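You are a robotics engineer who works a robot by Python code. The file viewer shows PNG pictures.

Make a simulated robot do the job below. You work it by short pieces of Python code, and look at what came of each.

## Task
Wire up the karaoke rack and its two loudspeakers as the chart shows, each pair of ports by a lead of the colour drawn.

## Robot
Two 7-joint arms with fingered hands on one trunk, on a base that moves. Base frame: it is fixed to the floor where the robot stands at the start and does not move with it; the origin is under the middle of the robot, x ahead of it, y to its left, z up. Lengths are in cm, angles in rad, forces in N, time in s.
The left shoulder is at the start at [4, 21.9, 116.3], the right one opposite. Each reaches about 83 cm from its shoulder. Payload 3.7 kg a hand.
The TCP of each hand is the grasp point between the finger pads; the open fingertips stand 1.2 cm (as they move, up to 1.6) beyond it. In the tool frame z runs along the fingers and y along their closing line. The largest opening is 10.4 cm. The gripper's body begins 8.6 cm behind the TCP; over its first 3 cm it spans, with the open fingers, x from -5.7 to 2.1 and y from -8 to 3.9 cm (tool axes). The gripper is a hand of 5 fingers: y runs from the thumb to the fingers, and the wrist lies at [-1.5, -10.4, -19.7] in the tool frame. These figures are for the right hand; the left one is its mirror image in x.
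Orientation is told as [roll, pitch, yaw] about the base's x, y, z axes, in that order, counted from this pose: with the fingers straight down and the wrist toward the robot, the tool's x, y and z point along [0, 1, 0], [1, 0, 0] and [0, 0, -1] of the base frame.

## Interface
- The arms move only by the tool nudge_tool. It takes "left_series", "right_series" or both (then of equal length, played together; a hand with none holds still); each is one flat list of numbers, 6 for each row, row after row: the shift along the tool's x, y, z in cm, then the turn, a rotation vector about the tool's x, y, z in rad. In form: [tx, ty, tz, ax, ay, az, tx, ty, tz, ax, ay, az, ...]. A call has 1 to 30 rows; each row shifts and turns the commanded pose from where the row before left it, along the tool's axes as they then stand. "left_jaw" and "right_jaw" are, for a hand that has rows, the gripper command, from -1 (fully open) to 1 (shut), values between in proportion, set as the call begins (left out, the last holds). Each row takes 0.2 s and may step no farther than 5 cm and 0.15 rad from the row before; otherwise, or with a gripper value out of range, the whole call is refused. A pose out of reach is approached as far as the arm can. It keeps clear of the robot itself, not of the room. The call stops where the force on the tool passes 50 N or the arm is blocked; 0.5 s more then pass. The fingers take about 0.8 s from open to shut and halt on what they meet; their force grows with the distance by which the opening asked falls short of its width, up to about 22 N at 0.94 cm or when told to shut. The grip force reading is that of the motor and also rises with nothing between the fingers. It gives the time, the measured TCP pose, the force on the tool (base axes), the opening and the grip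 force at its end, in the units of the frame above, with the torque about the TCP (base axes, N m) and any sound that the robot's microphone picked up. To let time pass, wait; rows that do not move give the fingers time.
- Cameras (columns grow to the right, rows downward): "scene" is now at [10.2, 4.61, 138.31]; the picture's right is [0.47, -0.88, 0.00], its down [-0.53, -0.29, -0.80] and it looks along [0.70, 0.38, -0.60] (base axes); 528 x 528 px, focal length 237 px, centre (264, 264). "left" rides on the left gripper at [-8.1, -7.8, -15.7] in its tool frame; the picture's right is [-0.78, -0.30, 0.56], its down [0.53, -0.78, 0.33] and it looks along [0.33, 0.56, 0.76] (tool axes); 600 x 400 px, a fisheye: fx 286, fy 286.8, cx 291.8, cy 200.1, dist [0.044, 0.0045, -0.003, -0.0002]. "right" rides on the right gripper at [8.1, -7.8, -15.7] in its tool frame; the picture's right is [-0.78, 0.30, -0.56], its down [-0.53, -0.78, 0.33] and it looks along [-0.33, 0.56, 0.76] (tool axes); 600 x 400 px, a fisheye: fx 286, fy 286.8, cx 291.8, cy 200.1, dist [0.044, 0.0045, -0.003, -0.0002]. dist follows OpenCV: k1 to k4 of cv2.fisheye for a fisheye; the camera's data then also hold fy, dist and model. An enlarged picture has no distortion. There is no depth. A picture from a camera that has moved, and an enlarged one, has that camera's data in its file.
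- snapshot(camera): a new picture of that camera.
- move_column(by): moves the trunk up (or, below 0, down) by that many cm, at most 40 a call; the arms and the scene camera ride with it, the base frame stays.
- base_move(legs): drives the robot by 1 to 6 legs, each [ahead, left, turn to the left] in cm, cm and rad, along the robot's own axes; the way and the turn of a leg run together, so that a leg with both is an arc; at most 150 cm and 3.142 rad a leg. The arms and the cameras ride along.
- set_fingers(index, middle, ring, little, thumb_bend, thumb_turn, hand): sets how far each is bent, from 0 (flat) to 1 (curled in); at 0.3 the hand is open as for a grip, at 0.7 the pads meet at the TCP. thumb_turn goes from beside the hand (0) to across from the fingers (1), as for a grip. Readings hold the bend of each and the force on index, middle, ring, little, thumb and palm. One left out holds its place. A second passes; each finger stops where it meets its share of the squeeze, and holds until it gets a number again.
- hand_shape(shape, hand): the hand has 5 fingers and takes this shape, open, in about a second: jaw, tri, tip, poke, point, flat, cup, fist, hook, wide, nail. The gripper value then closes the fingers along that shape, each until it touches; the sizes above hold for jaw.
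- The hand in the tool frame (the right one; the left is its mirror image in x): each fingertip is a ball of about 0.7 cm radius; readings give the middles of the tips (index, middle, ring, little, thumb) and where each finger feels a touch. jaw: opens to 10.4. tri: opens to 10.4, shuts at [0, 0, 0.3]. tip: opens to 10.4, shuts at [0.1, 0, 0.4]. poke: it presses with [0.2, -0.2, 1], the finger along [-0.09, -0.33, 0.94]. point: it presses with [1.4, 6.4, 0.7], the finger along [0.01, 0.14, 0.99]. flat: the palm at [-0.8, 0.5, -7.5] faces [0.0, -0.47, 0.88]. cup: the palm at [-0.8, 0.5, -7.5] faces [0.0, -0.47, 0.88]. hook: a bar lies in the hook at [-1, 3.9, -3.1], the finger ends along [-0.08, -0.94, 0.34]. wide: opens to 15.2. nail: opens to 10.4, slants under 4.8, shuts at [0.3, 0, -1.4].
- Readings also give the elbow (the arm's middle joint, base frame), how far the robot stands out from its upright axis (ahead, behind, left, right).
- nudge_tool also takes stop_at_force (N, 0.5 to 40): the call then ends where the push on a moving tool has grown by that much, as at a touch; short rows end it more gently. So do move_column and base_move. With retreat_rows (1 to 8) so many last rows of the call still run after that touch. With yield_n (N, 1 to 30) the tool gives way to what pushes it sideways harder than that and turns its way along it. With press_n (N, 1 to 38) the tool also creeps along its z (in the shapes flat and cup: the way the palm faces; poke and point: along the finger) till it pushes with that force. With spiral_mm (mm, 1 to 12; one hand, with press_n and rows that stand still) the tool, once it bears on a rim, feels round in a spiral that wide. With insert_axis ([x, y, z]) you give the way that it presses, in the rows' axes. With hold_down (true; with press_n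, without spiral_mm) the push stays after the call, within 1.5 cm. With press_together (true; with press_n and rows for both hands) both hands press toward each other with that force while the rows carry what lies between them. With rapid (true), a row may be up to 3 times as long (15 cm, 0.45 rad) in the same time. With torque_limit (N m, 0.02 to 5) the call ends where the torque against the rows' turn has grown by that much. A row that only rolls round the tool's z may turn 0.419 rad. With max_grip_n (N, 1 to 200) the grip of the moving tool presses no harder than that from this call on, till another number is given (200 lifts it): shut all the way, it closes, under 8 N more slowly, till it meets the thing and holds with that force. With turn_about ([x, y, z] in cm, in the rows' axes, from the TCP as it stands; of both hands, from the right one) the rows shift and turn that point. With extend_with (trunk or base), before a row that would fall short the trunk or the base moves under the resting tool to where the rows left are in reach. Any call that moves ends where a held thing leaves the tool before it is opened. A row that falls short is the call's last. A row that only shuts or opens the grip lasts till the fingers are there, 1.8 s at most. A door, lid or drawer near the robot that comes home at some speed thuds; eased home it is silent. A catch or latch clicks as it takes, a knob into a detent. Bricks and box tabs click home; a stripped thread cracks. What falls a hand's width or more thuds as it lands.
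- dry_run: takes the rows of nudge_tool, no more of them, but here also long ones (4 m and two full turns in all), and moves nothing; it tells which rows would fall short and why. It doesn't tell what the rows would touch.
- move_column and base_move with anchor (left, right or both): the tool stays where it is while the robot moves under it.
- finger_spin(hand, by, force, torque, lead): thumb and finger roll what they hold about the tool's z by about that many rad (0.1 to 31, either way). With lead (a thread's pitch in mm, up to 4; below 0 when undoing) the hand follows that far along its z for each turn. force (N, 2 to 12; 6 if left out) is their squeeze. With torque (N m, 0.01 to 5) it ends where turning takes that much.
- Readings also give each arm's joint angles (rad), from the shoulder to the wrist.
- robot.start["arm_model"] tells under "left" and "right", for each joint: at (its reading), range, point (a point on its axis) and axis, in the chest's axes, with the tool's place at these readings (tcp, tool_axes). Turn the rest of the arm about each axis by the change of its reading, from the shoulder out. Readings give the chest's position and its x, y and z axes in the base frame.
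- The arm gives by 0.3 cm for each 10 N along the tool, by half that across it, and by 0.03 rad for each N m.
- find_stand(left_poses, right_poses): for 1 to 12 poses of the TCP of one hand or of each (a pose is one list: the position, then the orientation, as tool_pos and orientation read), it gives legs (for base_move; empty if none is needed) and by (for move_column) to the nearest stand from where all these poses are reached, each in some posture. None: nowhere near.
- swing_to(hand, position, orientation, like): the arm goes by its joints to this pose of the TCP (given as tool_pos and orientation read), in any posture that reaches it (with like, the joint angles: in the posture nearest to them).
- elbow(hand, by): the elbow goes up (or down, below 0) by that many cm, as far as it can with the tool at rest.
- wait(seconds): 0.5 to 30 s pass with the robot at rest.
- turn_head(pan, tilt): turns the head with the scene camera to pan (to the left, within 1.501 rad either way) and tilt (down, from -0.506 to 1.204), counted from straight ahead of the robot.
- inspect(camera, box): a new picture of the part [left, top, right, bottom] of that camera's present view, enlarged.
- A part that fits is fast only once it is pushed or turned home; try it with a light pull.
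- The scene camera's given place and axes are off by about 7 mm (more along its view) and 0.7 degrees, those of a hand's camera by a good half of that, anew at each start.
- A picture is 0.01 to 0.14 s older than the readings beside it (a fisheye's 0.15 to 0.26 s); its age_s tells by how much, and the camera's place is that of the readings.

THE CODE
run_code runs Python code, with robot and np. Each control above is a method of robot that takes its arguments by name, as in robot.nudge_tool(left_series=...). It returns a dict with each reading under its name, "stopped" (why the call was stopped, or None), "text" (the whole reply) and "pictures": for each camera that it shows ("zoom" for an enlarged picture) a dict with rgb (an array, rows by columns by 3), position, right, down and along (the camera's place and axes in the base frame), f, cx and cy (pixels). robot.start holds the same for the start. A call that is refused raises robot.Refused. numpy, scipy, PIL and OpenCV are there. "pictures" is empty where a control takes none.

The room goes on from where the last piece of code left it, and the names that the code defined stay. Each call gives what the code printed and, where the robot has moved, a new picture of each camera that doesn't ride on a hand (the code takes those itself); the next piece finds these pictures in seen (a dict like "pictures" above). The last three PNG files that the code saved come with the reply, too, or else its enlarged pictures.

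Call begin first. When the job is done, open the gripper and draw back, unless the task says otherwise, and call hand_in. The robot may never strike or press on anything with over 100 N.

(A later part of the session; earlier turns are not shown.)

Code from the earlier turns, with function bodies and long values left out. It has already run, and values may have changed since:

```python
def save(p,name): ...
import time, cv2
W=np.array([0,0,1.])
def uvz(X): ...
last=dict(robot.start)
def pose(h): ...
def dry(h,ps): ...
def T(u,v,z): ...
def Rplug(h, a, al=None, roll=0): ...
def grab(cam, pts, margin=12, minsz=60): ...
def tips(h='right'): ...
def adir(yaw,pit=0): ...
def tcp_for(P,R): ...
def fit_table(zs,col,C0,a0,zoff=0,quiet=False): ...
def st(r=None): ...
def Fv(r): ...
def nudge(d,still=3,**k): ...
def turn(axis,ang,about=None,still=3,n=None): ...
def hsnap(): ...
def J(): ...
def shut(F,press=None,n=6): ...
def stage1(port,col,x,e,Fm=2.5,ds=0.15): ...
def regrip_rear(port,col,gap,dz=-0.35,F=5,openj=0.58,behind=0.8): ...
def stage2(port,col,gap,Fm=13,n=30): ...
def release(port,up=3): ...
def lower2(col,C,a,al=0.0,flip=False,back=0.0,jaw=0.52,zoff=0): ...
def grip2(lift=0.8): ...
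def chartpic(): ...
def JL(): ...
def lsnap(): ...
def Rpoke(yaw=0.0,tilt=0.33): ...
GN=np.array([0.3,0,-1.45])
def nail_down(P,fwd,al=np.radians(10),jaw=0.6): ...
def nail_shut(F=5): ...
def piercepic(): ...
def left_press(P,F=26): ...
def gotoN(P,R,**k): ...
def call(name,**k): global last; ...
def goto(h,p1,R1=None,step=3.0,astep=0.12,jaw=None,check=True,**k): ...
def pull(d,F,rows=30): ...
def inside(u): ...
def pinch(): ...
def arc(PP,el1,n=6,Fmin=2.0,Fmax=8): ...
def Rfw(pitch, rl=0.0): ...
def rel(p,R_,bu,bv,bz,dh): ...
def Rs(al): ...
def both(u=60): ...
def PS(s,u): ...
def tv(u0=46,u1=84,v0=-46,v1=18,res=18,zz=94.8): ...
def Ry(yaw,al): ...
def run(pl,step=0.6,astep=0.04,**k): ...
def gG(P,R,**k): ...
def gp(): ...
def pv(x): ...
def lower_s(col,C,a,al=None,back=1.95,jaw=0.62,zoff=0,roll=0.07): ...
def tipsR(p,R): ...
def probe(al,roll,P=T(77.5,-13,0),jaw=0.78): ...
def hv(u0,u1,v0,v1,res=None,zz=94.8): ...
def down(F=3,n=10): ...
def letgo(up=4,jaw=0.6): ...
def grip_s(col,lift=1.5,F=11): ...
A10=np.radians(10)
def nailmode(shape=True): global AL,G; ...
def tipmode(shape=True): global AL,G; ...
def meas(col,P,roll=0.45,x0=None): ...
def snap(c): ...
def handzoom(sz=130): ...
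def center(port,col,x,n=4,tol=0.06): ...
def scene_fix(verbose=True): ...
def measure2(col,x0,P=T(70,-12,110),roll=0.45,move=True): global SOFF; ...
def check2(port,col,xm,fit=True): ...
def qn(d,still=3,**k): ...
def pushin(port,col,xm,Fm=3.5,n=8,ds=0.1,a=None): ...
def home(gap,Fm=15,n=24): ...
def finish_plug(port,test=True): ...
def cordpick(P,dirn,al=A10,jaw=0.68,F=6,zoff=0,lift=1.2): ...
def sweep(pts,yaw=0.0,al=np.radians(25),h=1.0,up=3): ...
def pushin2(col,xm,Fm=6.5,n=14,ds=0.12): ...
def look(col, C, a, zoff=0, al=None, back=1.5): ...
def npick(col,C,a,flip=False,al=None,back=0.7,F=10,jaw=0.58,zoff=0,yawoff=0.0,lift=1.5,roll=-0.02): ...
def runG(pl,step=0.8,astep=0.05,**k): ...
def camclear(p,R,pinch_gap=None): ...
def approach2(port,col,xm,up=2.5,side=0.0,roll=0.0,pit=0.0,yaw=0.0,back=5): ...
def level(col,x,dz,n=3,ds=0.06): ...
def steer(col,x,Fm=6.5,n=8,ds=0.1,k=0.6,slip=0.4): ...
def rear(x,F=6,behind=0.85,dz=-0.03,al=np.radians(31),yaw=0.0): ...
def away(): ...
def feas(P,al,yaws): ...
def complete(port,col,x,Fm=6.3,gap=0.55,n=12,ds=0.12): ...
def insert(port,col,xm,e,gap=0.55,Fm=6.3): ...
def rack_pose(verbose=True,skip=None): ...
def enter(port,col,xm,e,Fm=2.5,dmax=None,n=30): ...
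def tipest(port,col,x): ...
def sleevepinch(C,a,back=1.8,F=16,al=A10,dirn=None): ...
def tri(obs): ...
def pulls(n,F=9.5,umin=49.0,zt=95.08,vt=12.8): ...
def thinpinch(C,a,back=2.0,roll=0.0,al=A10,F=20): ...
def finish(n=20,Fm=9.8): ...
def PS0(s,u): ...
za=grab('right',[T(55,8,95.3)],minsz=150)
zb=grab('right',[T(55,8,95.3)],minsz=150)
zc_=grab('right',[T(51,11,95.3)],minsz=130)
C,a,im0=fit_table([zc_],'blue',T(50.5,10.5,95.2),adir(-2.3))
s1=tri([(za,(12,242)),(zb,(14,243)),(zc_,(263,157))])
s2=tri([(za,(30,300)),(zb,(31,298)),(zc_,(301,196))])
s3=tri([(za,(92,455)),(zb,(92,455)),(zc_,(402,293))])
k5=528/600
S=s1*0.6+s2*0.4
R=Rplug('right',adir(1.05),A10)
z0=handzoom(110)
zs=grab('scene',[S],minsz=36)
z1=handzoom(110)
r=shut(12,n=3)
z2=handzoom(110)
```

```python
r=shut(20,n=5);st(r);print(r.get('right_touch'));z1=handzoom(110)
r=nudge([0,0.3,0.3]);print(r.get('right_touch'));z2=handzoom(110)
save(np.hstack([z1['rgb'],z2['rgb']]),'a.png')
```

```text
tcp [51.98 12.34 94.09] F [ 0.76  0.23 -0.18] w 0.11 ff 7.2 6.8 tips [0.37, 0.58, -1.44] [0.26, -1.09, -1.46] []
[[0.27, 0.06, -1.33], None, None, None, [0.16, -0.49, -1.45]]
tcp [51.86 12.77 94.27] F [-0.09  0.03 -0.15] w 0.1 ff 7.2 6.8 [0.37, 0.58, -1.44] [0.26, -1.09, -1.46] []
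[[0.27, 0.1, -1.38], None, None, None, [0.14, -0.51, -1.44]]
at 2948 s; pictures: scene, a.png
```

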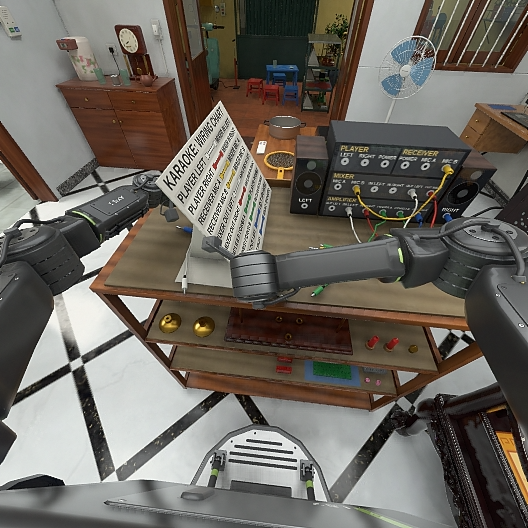

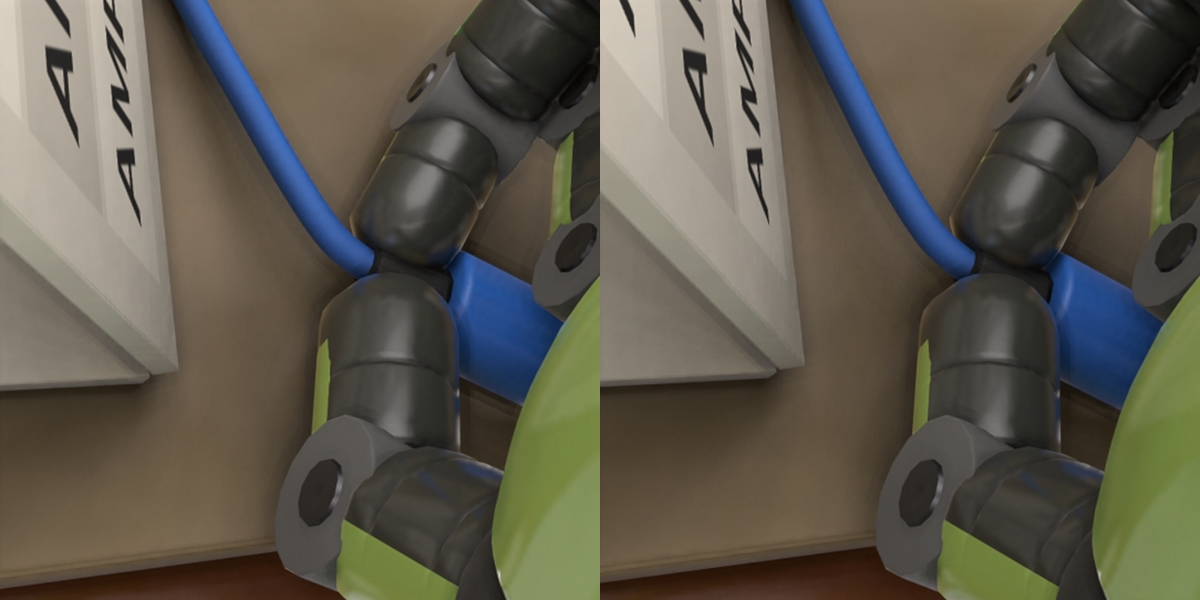

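```python
r=shut(30,n=5);st(r);print(r.get('right_touch'),r['right_finger_force']);z1=handzoom(110)
gG(T(51.6,13.3,95.5),Ry(1.25,A10),step=0.3,astep=0.04)
pulls(1,F=9,umin=44,zt=95.5,vt=13.4);print(last.get('right_touch'));z2=handzoom(110)
save(np.hstack([z1['rgb'],z2['rgb']]),'a.png')
```

```text
tcp [51.88 12.76 94.26] F [ 0.42 -0.18 -0.19] w 0.01 ff 7.5 6.6 tips [0.82, 0.47, -1.29] [0.2, -1.01, -1.55] []
[[0.61, 0.12, -1.34], None, None, None, [0.34, -0.51, -1.44]] 10.1
t 2956.6 tcp [50.56 13.26 94.06] F [ 6.54  1.26 -0.33] ff 22.5 20.5 L [-3.16, -0.81, 28.22] []
   g [50.3  13.47 95.4 ] w 0.01
[[0.37, 0.19, -1.09], None, None, None, [0.06, -0.3, -1.1]]
at 2958 s; pictures: scene, a.png
```

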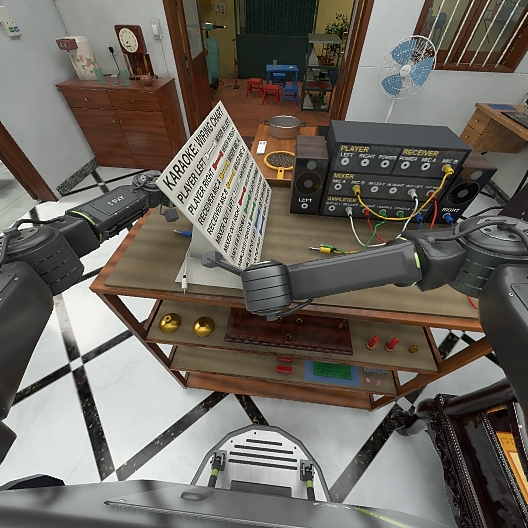

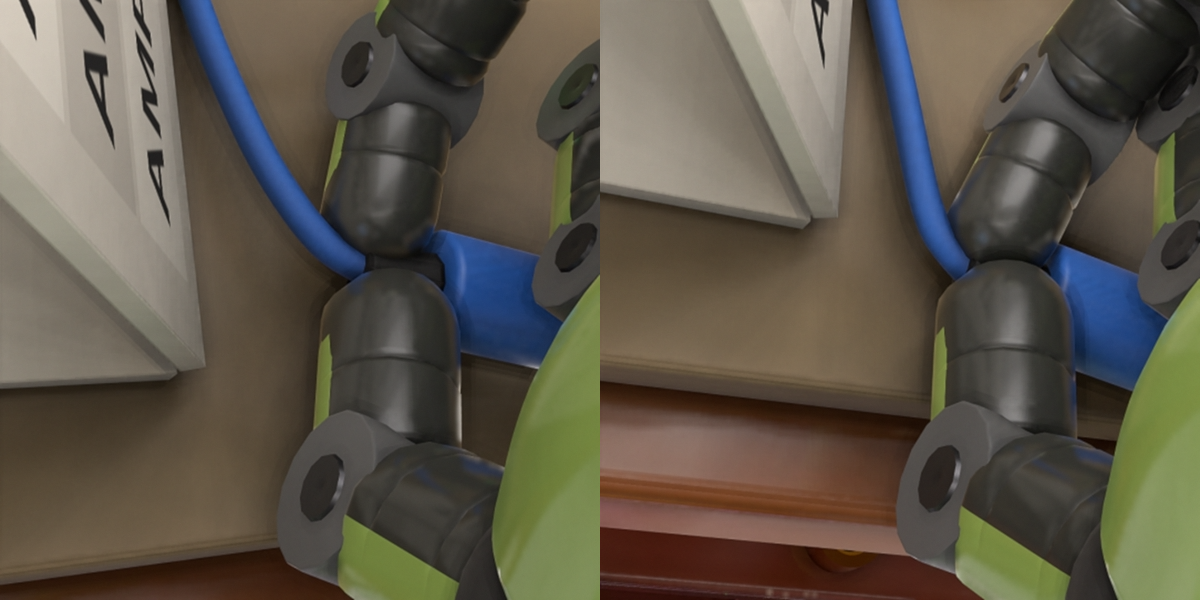

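```python
pulls(6,F=9.5,umin=46.3,zt=95.4,vt=13.4);print(last.get('right_touch'));z2=handzoom(160)
save(np.hstack([z2['rgb'],cv2.resize(snap('left')['rgb'],(900,600))]),'a.png')
```

```text
t 2963.9 tcp [49.6  13.28 94.09] F [ 7.8   1.75 -0.76] ff 24.4 21.3 L [-3.79, -0.81, 28.27] []
   g [49.35 13.48 95.43] w 0.01
t 2970.2 tcp [48.82 13.29 94.02] F [ 8.01  1.83 -0.66] ff 25.0 21.8 L [-4.0, -0.89, 28.17] []
   g [48.56 13.49 95.36] w 0.01
t 2976.3 tcp [48.01 13.3  94.01] F [ 7.87  1.97 -0.79] ff 25.8 22.1 L [-3.92, -0.97, 28.24] []
   g [47.76 13.51 95.35] w 0.01
t 2982.6 tcp [47.31 13.25 94.08] F [ 8.03  1.89 -0.68] ff 26.3 22.3 L [-3.89, -1.01, 28.22] []
   g [47.05 13.46 95.42] w 0.01
t 2988.9 tcp [46.53 13.38 94.11] F [ 8.03  2.02 -0.74] ff 26.7 22.5 L [-3.93, -1.05, 28.28] []
   g [46.28 13.59 95.45] w 0.01
[[0.36, 0.23, -1.13], None, None, None, [0.09, -0.26, -1.06]]
at 2989 s; pictures: scene, a.png
```

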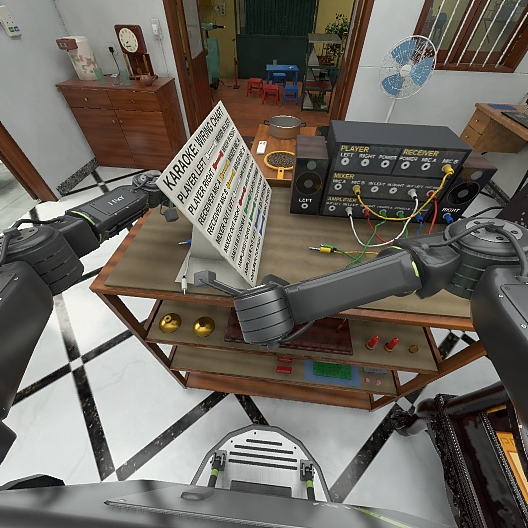

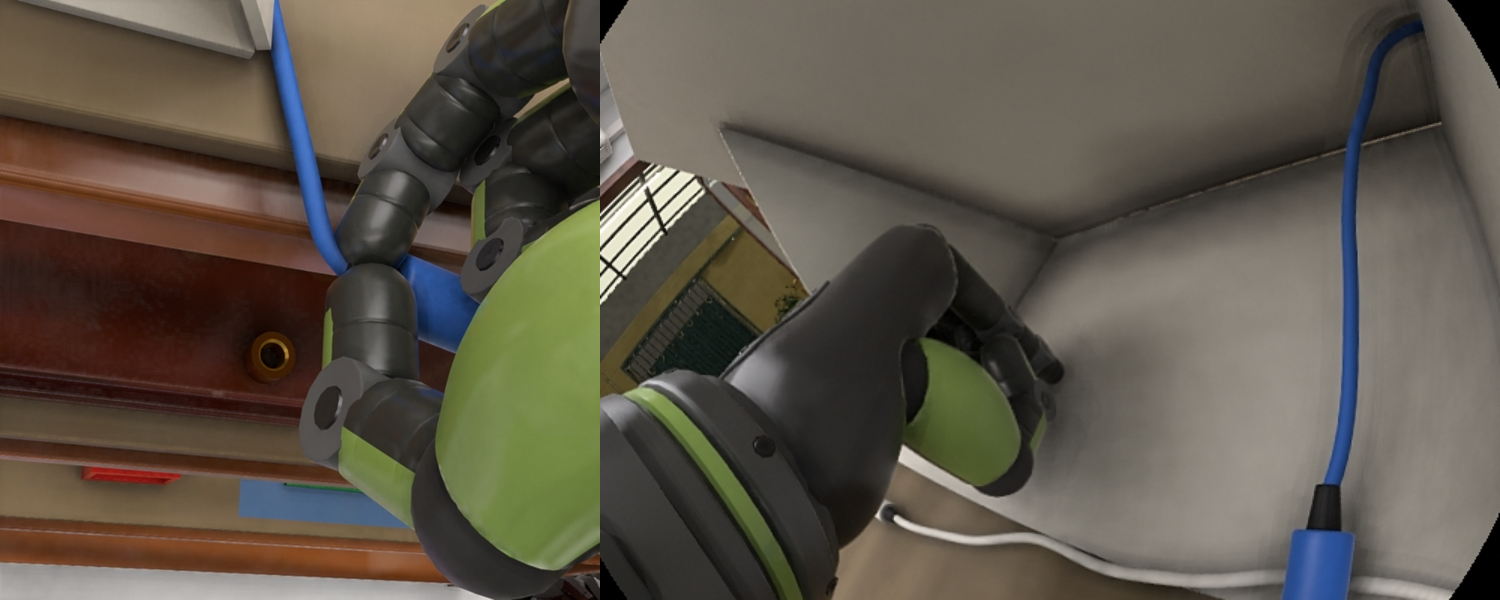

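```python
finish(n=22,Fm=9.5)
save(both(52),'a.png');print(last.get('right_touch'))
```

```text
tcp [46.32 14.36 94.17] F [ 5.8   0.41 -0.45] w 0.01 ff 26.9 22.8 [0.36, 0.64, -1.27] [0.1, -0.86, -1.52] []
tcp [46.2  14.34 94.16] F [ 7.42  0.19 -0.59] w 0.01 ff 26.8 22.8 [0.36, 0.64, -1.27] [0.1, -0.86, -1.52] []
tcp [45.9  14.5  94.04] F [ 7.1   0.24 -0.77] w 0.01 ff 26.9 22.8 [0.36, 0.64, -1.27] [0.1, -0.86, -1.52] []
tcp [45.79 14.37 93.97] F [ 7.5   0.2  -0.56] w 0.01 ff 27.0 22.8 [0.36, 0.64, -1.27] [0.1, -0.86, -1.52] []
tcp [45.54 14.58 94.1 ] F [ 7.37 -0.   -0.74] w 0.01 ff 26.9 22.8 [0.36, 0.64, -1.27] [0.1, -0.86, -1.52] []
tcp [45.41 14.48 94.14] F [ 7.08  0.22 -0.64] w 0.01 ff 26.8 22.9 [0.36, 0.64, -1.27] [0.1, -0.86, -1.52] []
tcp [45.19 14.58 94.13] F [ 7.53  0.15 -0.76] w 0.01 ff 26.5 22.7 [0.36, 0.64, -1.27] [0.1, -0.86, -1.52] []
tcp [44.98 14.46 94.13] F [ 8.47  0.43 -0.97] w 0.01 ff 26.3 22.8 [0.36, 0.64, -1.27] [0.1, -0.86, -1.52] []
tcp [44.71 14.62 94.17] F [ 8.53  0.12 -0.86] w 0.01 ff 26.4 22.8 [0.36, 0.64, -1.27] [0.1, -0.86, -1.52] []
tcp [44.13 14.67 94.22] F [ 0.82  0.07 -0.21] w 0.01 ff 9.0 6.6 [0.33, 0.56, -1.28] [0.21, -0.99, -1.55] []
[[0.14, 0.09, -0.9], None, None, None, [0.02, -0.51, -1.04]]
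at 3004 s; pictures: scene, a.png
```

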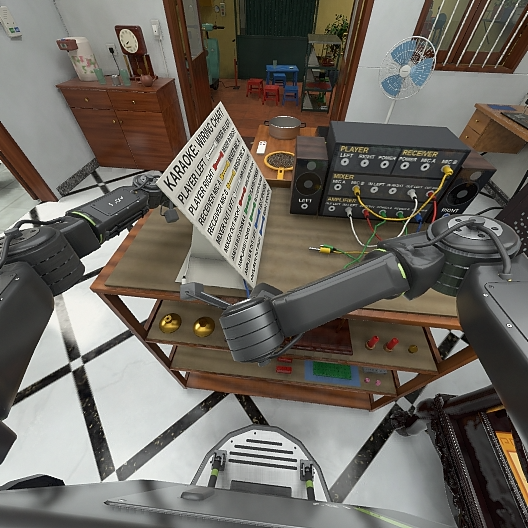

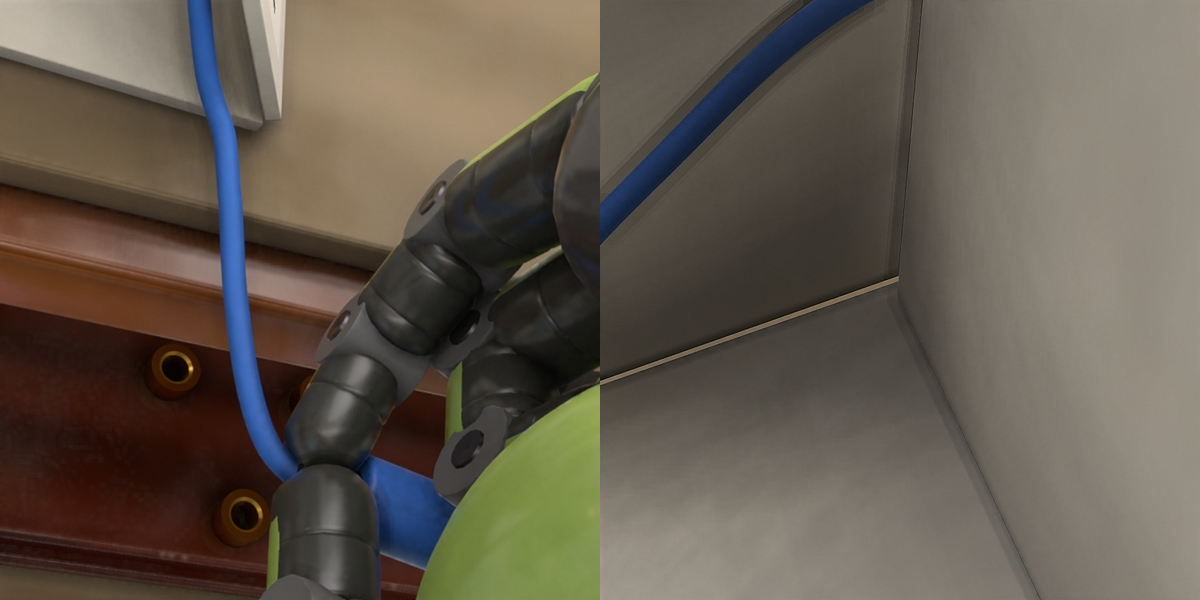

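```python
pl=[(PS0(4,42),0.3),(PS0(8,42),0.45),(PS0(12.6,43.5),0.7),(PS0(16,45),0.9),(PS0(24,45),1.05),(PS0(28,46),1.05),(PS0(32,47),1.05)]
d=dry('right',[(P-Rs(a_)@GN,Rs(a_)) for P,a_ in pl]);print(d['text'][:100]);ims=[]
if d['text'].startswith('every'):
  for P,a_ in pl:
    r=gotoN(P,Rs(a_),step=0.5,astep=0.04,stop_at_force=5,check=False);stp=r['stopped'];r=call('wait',seconds=0.5);print(uvz(pinch()),Fv(r),r['right_finger forces'][0],r.get('right_touch'));ims.append(lsnap()['rgb'])
    if np.linalg.norm(Fv(r))>5.5 or stp: break
save(np.hstack(ims[-2:]),'l.png');save(handzoom(160),'r.png');J()
```

```text
every row is in reach
right fingertips at the last pose, as now bent (base frame): [[37.9, 43.1, 122
[42.3  17.85 98.05] [ 3.16 -0.08  0.34] 20.6 [[0.15, 0.07, -0.97], None, None, None, [0.07, -0.35, -0.99]]
[ 41.94  19.45 101.73] [ 2.92 -0.15 -0.33] 21.3 [[0.24, 0.09, -1.04], None, None, None, [0.13, -0.48, -1.05]]
[ 43.33  22.12 105.45] [ 0.4  -0.29 -0.5 ] 12.7 [[0.27, 0.11, -0.88], None, None, None, [0.0, -0.38, -1.02]]
[ 44.89  23.53 108.62] [ 1.7  -0.85 -1.22] 10.1 [[0.42, 0.04, -0.87], None, None, None, [0.15, -0.36, -0.84]]
[ 45.26  27.79 115.41] [ 2.53 -1.77 -2.84] 21.8 [[0.12, 0.15, -0.82], None, None, None, [-0.01, -0.43, -0.92]]
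[ 45.99  29.66 119.08] [ 2.12 -1.77 -2.93] 22.2 [[0.11, 0.11, -0.78], None, None, None, [0.04, -0.4, -0.89]]
[ 47.16  31.71 122.38] [ 1.49 -1.57 -2.69] 23.0 [[0.06, 0.06, -0.73], None, None, None, [0.01, -0.41, -0.9]]
q [1.599, 0.075, -1.312, 1.953, -2.457, 1.203, -0.782] elbow [ 43.96 -12.73 123.02]
at 3026 s; pictures: scene, l.png, r.png
```

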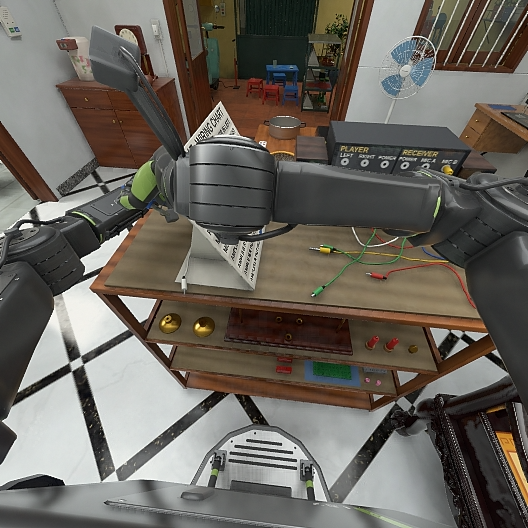

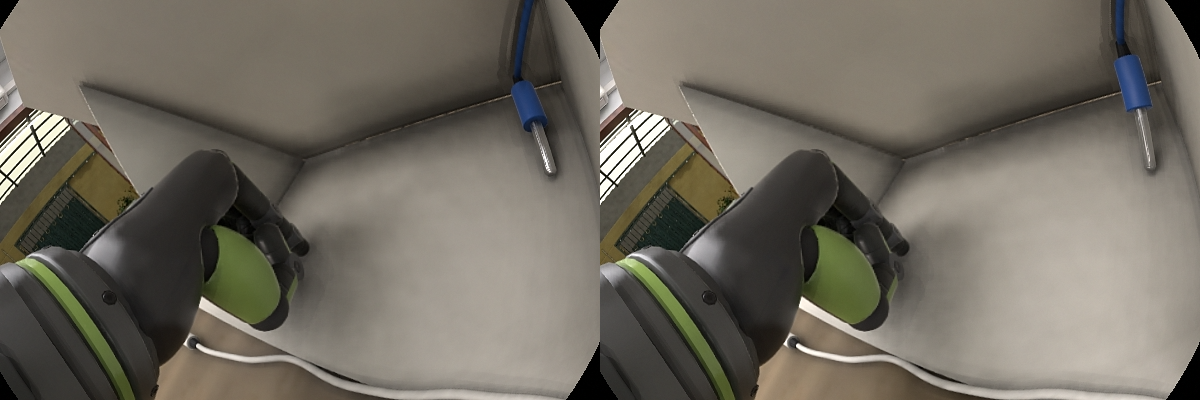

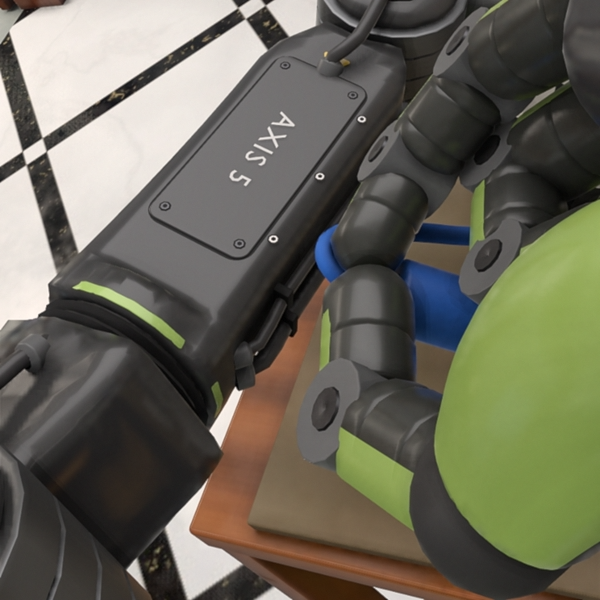

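```python
pl=[(PS0(24,45),Rs(1.05)),(PS0(16,43),Rs(0.9)),(T(43,17,104),Rs(0.6)),(T(47,10,101),Rs(0.35)),(T(53,7,98),Ry(1.8,0.2)),(T(55.5,6,96.5),Ry(2.05,0.15))]
d=dry('right',[(P-R@GN,R) for P,R in pl]);print(d['text'][:300])
if not d['text'].startswith('every'): pl[-1]=(T(55.5,6,96.5),Ry(1.85,0.15))
run(pl,step=0.6,astep=0.05,stop_at_force=4);J();print(last.get('right_touch'))
save(cv2.resize(hsnap()['rgb'],(1200,800)),'r.png')
```

```text
every row is in reach
right fingertips at the last pose, as now bent (base frame): [[52.1, 20.7, 96.0], [52.8, 18.8, 100.5], [53.9, 17.3, 100.8], [54.6, 16.3, 101.2], [51.3, 19.6, 96.3]]
[ 44.75  27.78 115.38] [-0.2  -0.36 -0.3 ] 17.2
[ 42.86  23.47 108.79] [-0.58 -0.26 -0.3 ] 16.8
[ 43.07  17.32 103.77] [0.61 0.77 0.1 ] 16.5
[ 47.21   9.75 101.06] [ 0.37  0.63 -0.3 ] 16.0
[52.97  7.12 98.02] [-1.04 -0.04 -0.3 ] 15.5
[55.44  6.14 96.59] [-0.07  0.53  0.3 ] 15.1
q [1.634, 0.625, -1.895, 1.925, -2.147, 0.794, -1.988] elbow [ 39.21 -29.22 122.76]
[[0.13, 0.03, -0.86], None, None, None, [0.12, -0.35, -0.9]]
at 3047 s; pictures: scene, r.png
```

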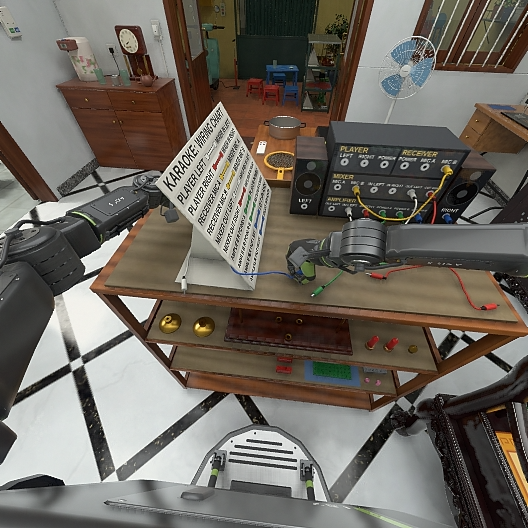

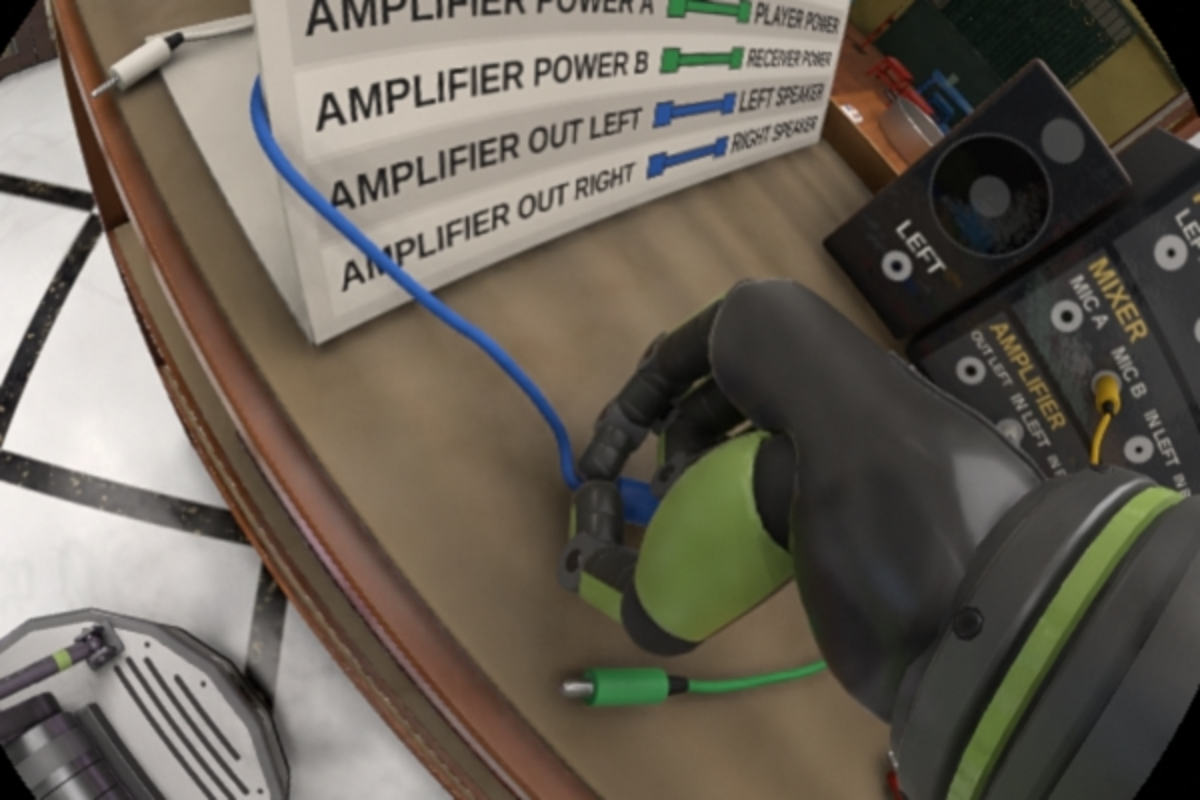

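```python
run([(T(60,8,96.5),Ry(2.15,0.15)),(T(62.5,10.5,96.5),Ry(2.15,0.15)),(T(60.5,8.0,96.3),Ry(2.15,0.15))],step=0.4,astep=0.05,stop_at_force=3);J()
goto('right',pose('right')[0]-1.2*W,step=0.2,stop_at_force=2,check=False);st()
call('nudge_tool',right_series=[0]*24,right_jaw=0.8);call('nudge_tool',right_series=[0]*24,right_jaw=0.55);call('wait',seconds=1);z0=hsnap()
goto('right',pose('right')[0]+3.5*W,step=0.4);call('wait',seconds=1)
save(np.hstack([z0['rgb'],hsnap()['rgb']]),'r.png')
```

```text
[59.92  8.09 96.39] [-1.31  0.95 -0.1 ] 14.9
[62.49 10.47 96.42] [-1.81  1.39  0.4 ] 18.4
[60.53  7.82 96.33] [-1.81  1.39  0.7 ] 21.5
q [1.634, 0.51, -1.909, 1.658, -1.901, 0.66, -2.318] elbow [ 40.86 -26.08 123.15]
STOPPED nudge_tool stopped in row 6 (right hand): the force on the tool changed by as much as was asked; the commanded pose now l
tcp [60.35  7.93 94.09] F [-0.72  1.95  0.7 ] w 0.01 ff 24.9 23.0 tips [0.41, 0.46, -1.14] [0.2, -0.92, -1.57] []
at 3064 s; pictures: scene, r.png
```

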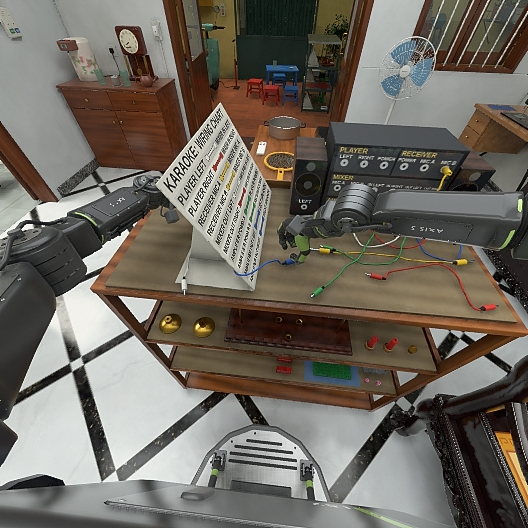

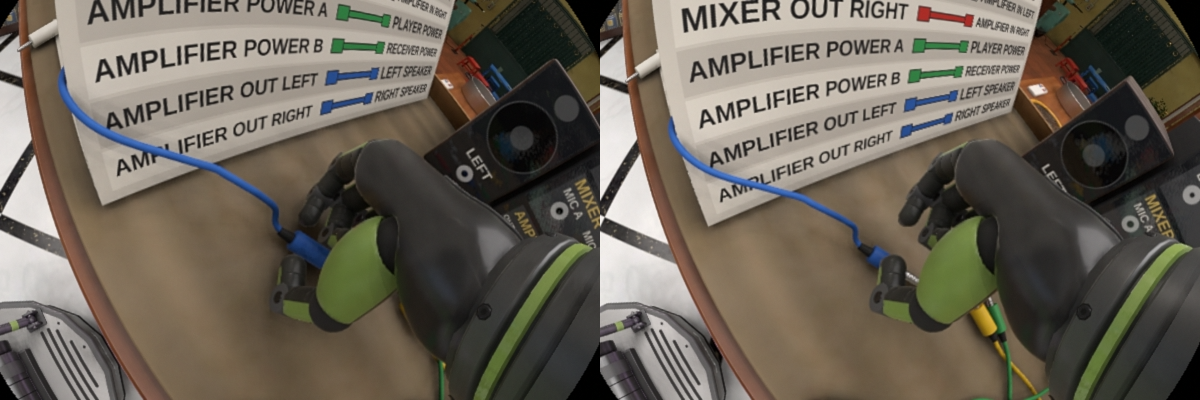

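```python
runG([(T(61,2,104),Ry(1.5,0.25)),(T(61,0,105),Ry(0.6,0.3)),(T(61,1,104),Ry(-0.3,0.25)),(T(60,4,101),Ry(-1.0,0.2))],step=1.0,astep=0.1);J();call('wait',seconds=0.6)
za=grab('right',[T(61,6,95.3)],minsz=130)
C,a,im0=fit_table([za],'blue',T(61,6,95.2),adir(-1.2))
gG(T(63,2,100),Ry(-1.0,0.2),step=0.8);call('wait',seconds=0.6);zb=grab('right',[C],minsz=130)
save(np.hstack([im0,zb['rgb']]),'a.png')
```

```text
[ 60.82   2.16 104.05] [-0.24 -0.56  0.4 ] 0.0 []
[ 61.15  -0.04 104.89] [ 0.17 -0.56  0.3 ] 0.0 []
[ 61.1    1.09 103.99] [ 0.73  1.26 -0.1 ] 0.0 []
[ 59.96   3.88 100.98] [-0.02  0.73  0.4 ] 0.0 []
q [1.676, -0.225, -2.129, 0.574, -1.103, 2.028, 0.197] elbow [ 42.78  -3.46 123.81]
Traceback (most recent call last):
  File "code266", line 3, in <module>
    C,a,im0=fit_table([za],'blue',T(61,6,95.2),adir(-1.2))
            ~~~~~~~~~^^^^^^^^^^^^^^^^^^^^^^^^^^^^^^^^^^^^^
  File "code23", line 4, in fit_table
    if D[0][0] is None: raise RuntimeError('plug not found')
                        ^^^^^^^^^^^^^^^^^^^^^^^^^^^^^^^^^^^^
RuntimeError: plug not found
at 3074 s; pictures: scene, 6075_zoom.png
```

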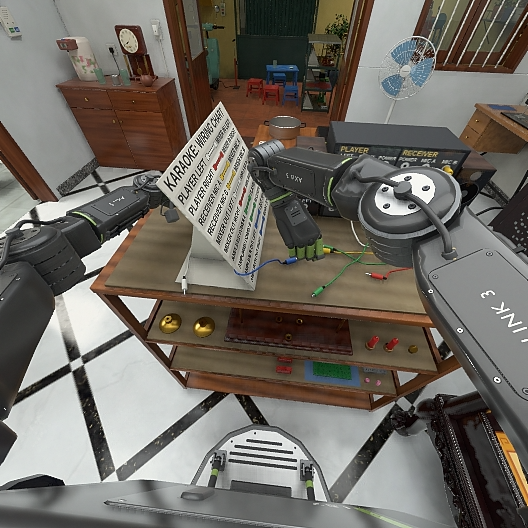

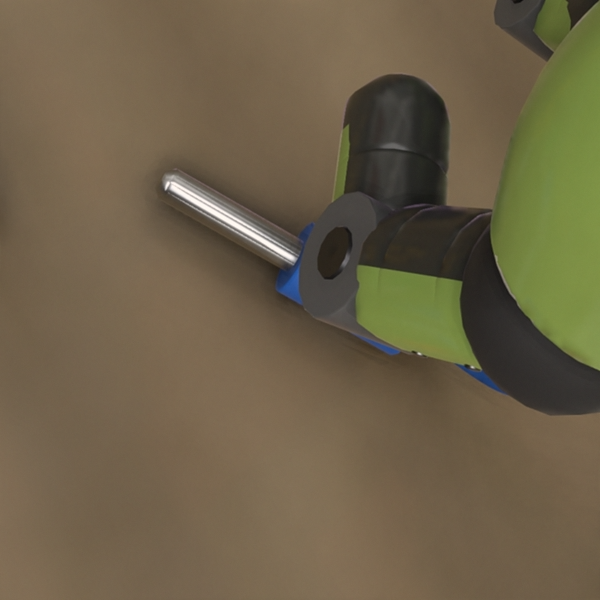

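```python
R=Ry(-1.05,0.17)
print(dry('right',[(tcp_for(T(61,7.5,98.5),R),R),(tcp_for(T(60.3,7.7,95.2),R),R)])['text'][:200])
gG(T(61,8,98.7),R,step=0.6,stop_at_force=3,check=False);call('wait',seconds=0.6);J()
za=grab('right',[T(61,6,95.3)],minsz=130)
C,a,im0=fit_table([za],'blue',T(61,6,95.2),adir(-1.1));save(np.hstack([im0,cv2.resize(hsnap()['rgb'],(900,600))]),'a.png')
```

```text
right hand would fall short: row 1 (row 1: joint 2, 3, 6 at its end (1 is at the shoulder); short by 2.5 cm and 0.035 rad; no clear posture reaches the last pose from here; it does with the base 10.0 
q [1.621, -0.391, -2.524, 0.298, -0.771, 2.018, 0.052] elbow [ 41.07   0.97 122.13]
blue C [61.03  6.95 95.08] yaw -1.1 medres 0.017
at 3076 s; pictures: scene, a.png
```

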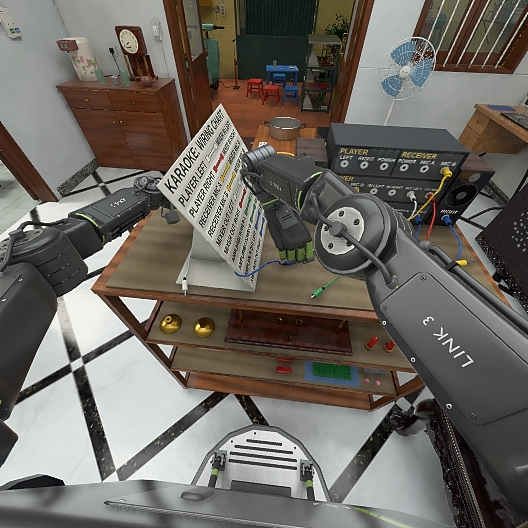

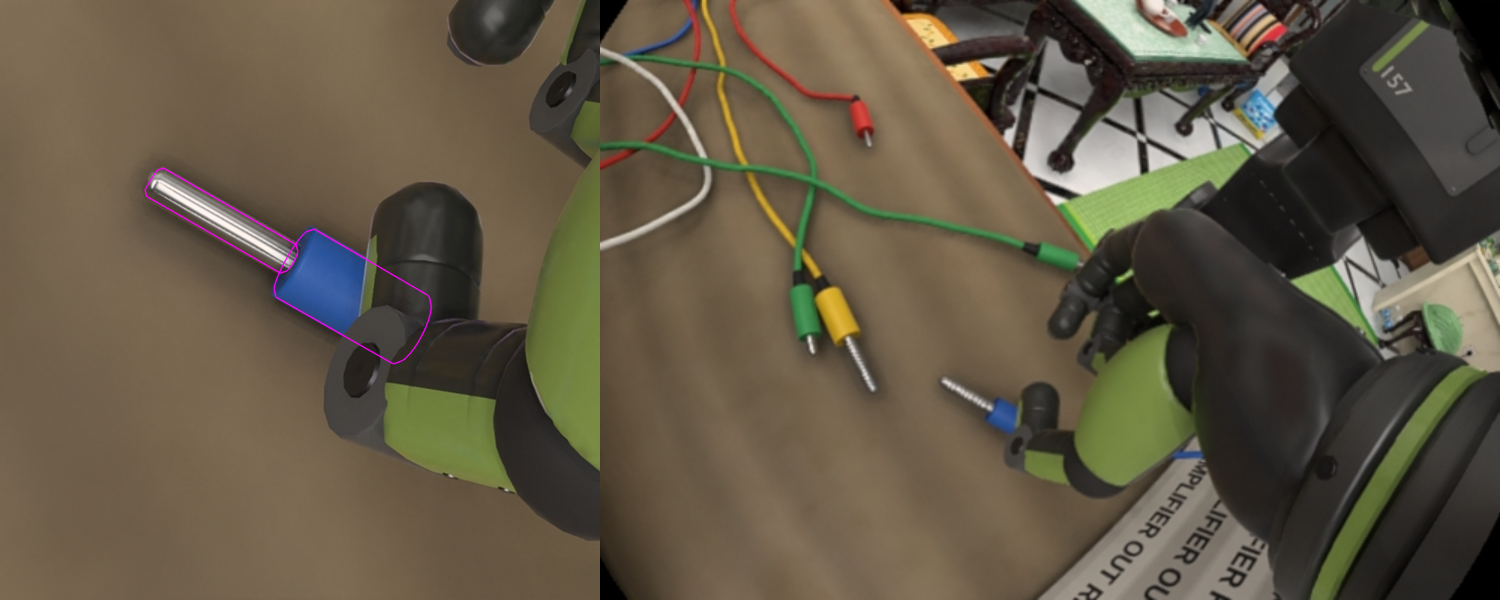

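```python
gG(T(59,3,102),Ry(-0.5,0.2),step=0.8,astep=0.08,check=False);J()
S=C-1.95*a;S[2]=95.2;print(uvz(S))
for yw in (-0.9,-0.7,-0.5,-0.3):
  for al_ in (0.17,0.4):
    R=Ry(yw,al_);d=dry('right',[(tcp_for(S+3*W,R),R),(tcp_for(S,R),R)])['text'];print(yw,al_,d[:110].replace('\n',' '))
```

```text
q [1.808, -0.058, -2.077, 1.117, -1.295, 1.869, 0.035] elbow [ 43.    -8.81 128.13]
[60.14  8.69 95.2 ]
-0.9 0.17 right hand would fall short: row 1, 2 (row 1: joint 2, 6 at its end (1 is at the shoulder); short by 0.8 cm an
-0.9 0.4 right hand would fall short: row 1, 2 (row 1: joint 2, 6 at its end (1 is at the shoulder); short by 0.9 cm an
-0.7 0.17 every row is in reach right fingertips at the last pose, as now bent (base frame): [[54.8, 21.8, 95.3], [54.4,
-0.7 0.4 every row is in reach right fingertips at the last pose, as now bent (base frame): [[54.8, 21.8, 95.3], [53.8,
-0.5 0.17 every row is in reach right fingertips at the last pose, as now bent (base frame): [[55.2, 21.7, 95.3], [54.2,
-0.5 0.4 every row is in reach right fingertips at the last pose, as now bent (base frame): [[55.2, 21.7, 95.3], [53.6,
-0.3 0.17 every row is in reach right fingertips at the last pose, as now bent (base frame): [[55.7, 21.6, 95.3], [54.2,
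-0.3 0.4 every row is in reach right fingertips at the last pose, as now bent (base frame): [[55.6, 21.6, 95.3], [53.5,
at 3078 s; pictures: scene
```

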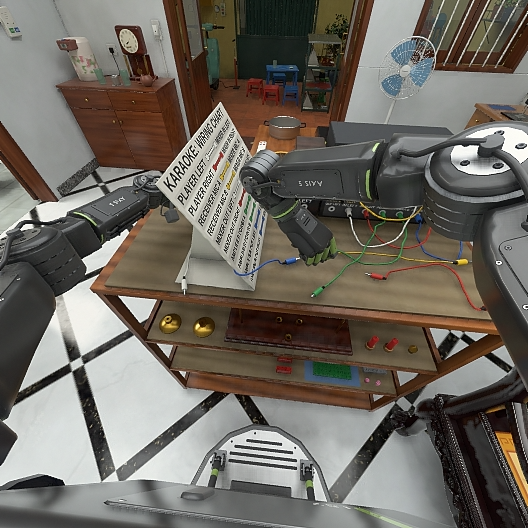

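```python
R=Ry(-0.72,0.17);S=C-2.0*a;S[2]=95.3
gG(S+3*W-1.2*R[:,1],R,step=0.6,jaw=0.6,stop_at_force=3,check=False);call('wait',seconds=0.5)
C,a,im0=fit_table([grab('right',[C],minsz=130)],'blue',C,a);S=C-2.0*a;S[2]=95.3
gG(S+1.5*W,R,step=0.5,stop_at_force=3,check=False);gG(S,R,step=0.3,stop_at_force=2.5,check=False);call('wait',seconds=0.5);z0=handzoom(130);print(uvz(gp()),uvz(S));J()
r=shut(6,n=6);st(r);print(r.get('right_touch'));z1=handzoom(130)
save(np.hstack([im0,z0['rgb'],z1['rgb']]),'a.png')
```

```text
blue C [61.12  6.99 95.08] yaw -1.094 medres 0.012
[60.51  8.73 95.58] [60.2   8.77 95.3 ]
q [1.447, -0.408, -1.862, 0.304, -1.614, 2.009, -0.115] elbow [ 40.42   2.17 118.12]
tcp [60.1   8.54 94.21] F [-0.    0.06  0.11] w 0.16 ff 1.9 1.5 tips [0.44, 0.58, -1.4] [0.31, -1.07, -1.43] []
[[0.49, 0.15, -0.86], None, None, None, [0.44, -0.54, -0.86]]
at 3088 s; pictures: scene, a.png
```

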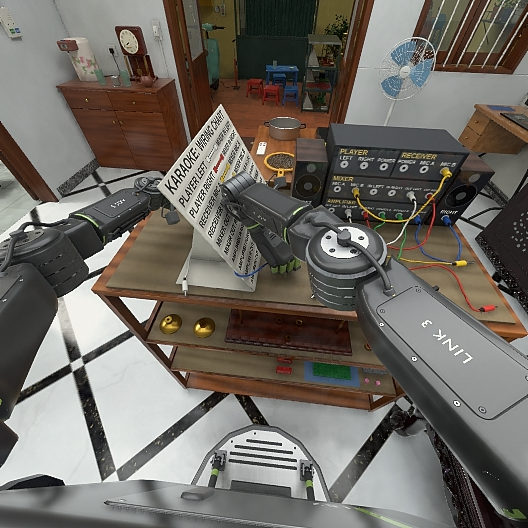

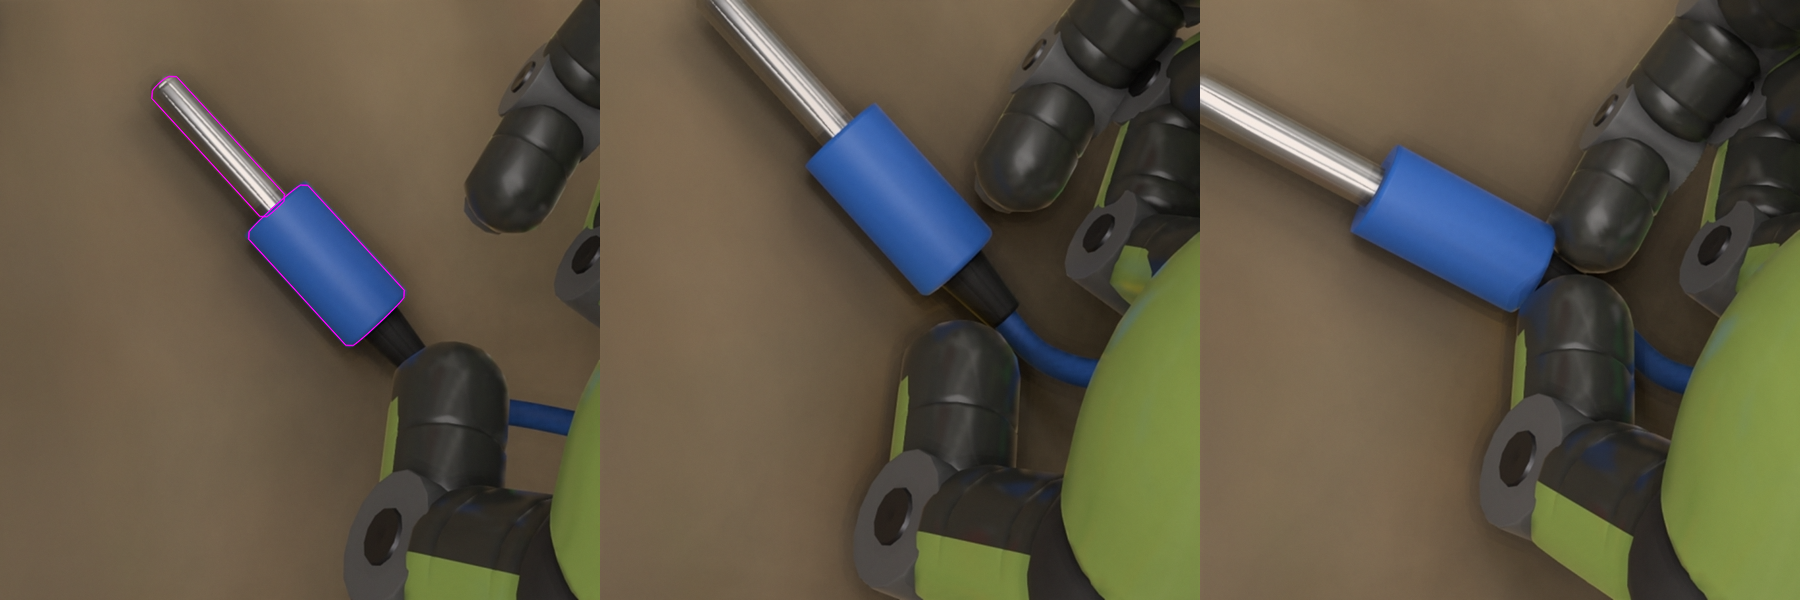

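```python
call('nudge_tool',right_series=[0]*18,right_jaw=0.65)
turn(W,0.12,still=2)
down(2.5,10);print(uvz(gp()),tips()[[0,4],2],last['right_finger forces']);z0=handzoom(130)
r=shut(6,2.5);st(r);print(r.get('right_touch'));z1=handzoom(130)
r=nudge([0,0,0.6]);print(r.get('right_touch'));J()
save(np.hstack([z0['rgb'],z1['rgb'],handzoom(130)['rgb']]),'a.png')
```

```text
turn 0.12 F [-0.02 -0.09  0.15] tq [-0.02, 0.03, 0.0] ff 0.0 0.0 []
[60.39  8.88 94.99] [95.13 95.23] [0.5, 0.0, 0.0, 0.1, 2.8, 0.0]
tcp [60.1   8.56 93.55] F [-0.31 -0.01  1.66] w 0.57 ff 3.3 2.7 tips [0.43, 0.85, -1.47] [0.26, -1.11, -1.58] []
[[0.29, 0.63, -1.12], None, None, None, [0.21, -0.61, -1.3]]
tcp [59.9   8.56 93.98] F [-0.09 -0.05 -0.17] w 0.3 ff 2.2 2.2 [0.38, 0.68, -1.35] [0.2, -1.04, -1.49] []
[[0.58, 0.18, -1.39], None, None, None, [0.27, -0.43, -1.46]]
q [1.473, -0.333, -1.864, 0.506, -1.62, 1.99, -0.103] elbow [ 41.36  -0.09 118.91]
at 3096 s; pictures: scene, a.png
```

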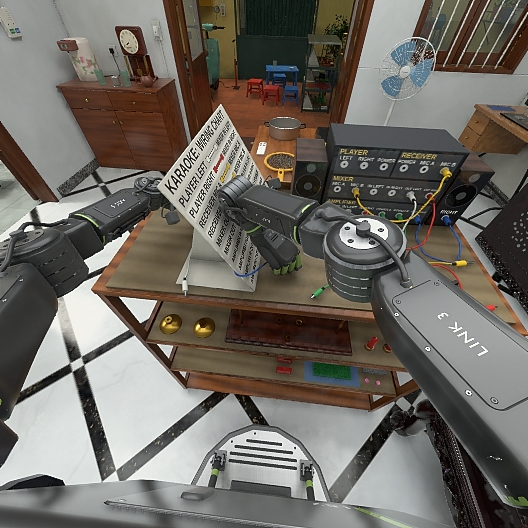

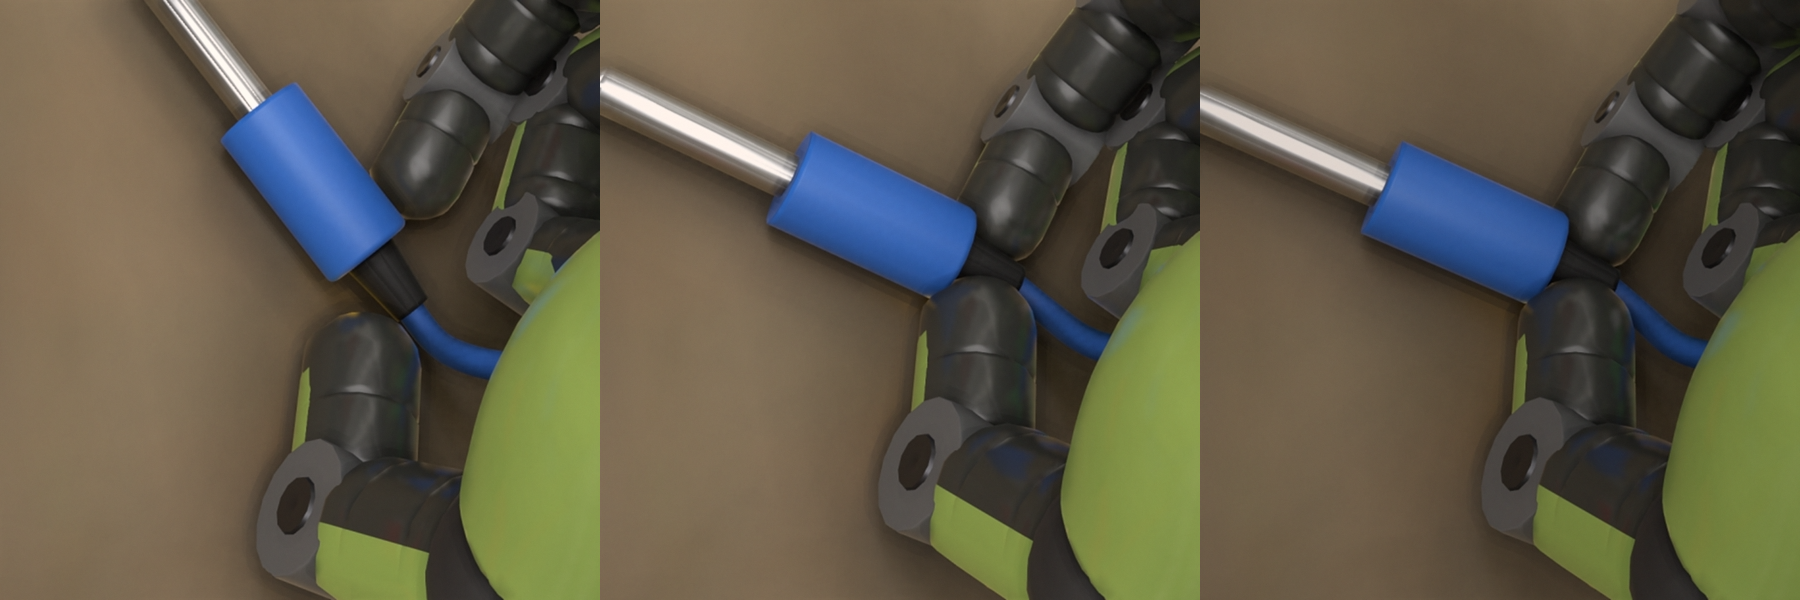

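```python
r=shut(20,n=4);st(r);print(r.get('right_touch'));z0=handzoom(130)
pl=[(T(58,7,99),Ry(-0.3,0.2)),(T(53,6.5,102),Ry(0.5,0.3)),(T(46,9.5,103),Ry(1.2,0.35)),(T(42,16,104),Ry(1.57,0.6)),(PS0(16,43),Rs(0.9))]
d=dry('right',[(P-R@GN,R) for P,R in pl]);print(d['text'][:200])
for P,R in pl:
    r=gotoN(P,R,step=0.7,astep=0.07,stop_at_force=3.5,check=False);print(uvz(pinch()),Fv(r),r['right_finger forces'][0],r.get('right_touch'))
    if r['stopped']: break
J();save(np.hstack([z0['rgb'],handzoom(160)['rgb'],cv2.resize(hsnap()['rgb'],(900,600))]),'a.png')
```

```text
tcp [59.89  8.56 93.97] F [-0.28  0.27  0.05] w 0.25 ff 6.8 7.0 tips [0.42, 0.72, -1.41] [0.22, -0.99, -1.6] []
[[0.37, 0.21, -1.44], None, None, None, [0.4, -0.51, -1.43]]
every row is in reach
right fingertips at the last pose, as now bent (base frame): [[36.0, 34.1, 108.6], [36.3, 29.8, 110.4], [36.5, 28.2, 109.5], [36.7, 27.1, 108.9], [34.5, 33.4, 108.6]]
[58.09  7.03 99.02] [-0.32 -0.02  0.  ] 6.8 [[0.33, 0.23, -1.36], None, None, None, [0.47, -0.51, -1.4]]
[ 52.95   6.46 101.97] [-0.04  1.04 -0.6 ] 6.7 [[0.45, 0.24, -1.38], None, None, None, [0.43, -0.55, -1.41]]
STOPPED nudge_tool stopped in row 7 (right hand): the force on the tool changed by as much as was asked; the commanded pose now l
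[ 49.72   7.85 102.57] [0.16 2.64 0.4 ] 16.5 [[0.46, 0.25, -1.37], None, None, None, [0.45, -0.49, -1.43]]
q [1.871, 0.202, -1.951, 2.119, -2.026, 1.611, -0.335] elbow [ 42.48 -16.6  131.01]
at 3104 s; pictures: scene
```

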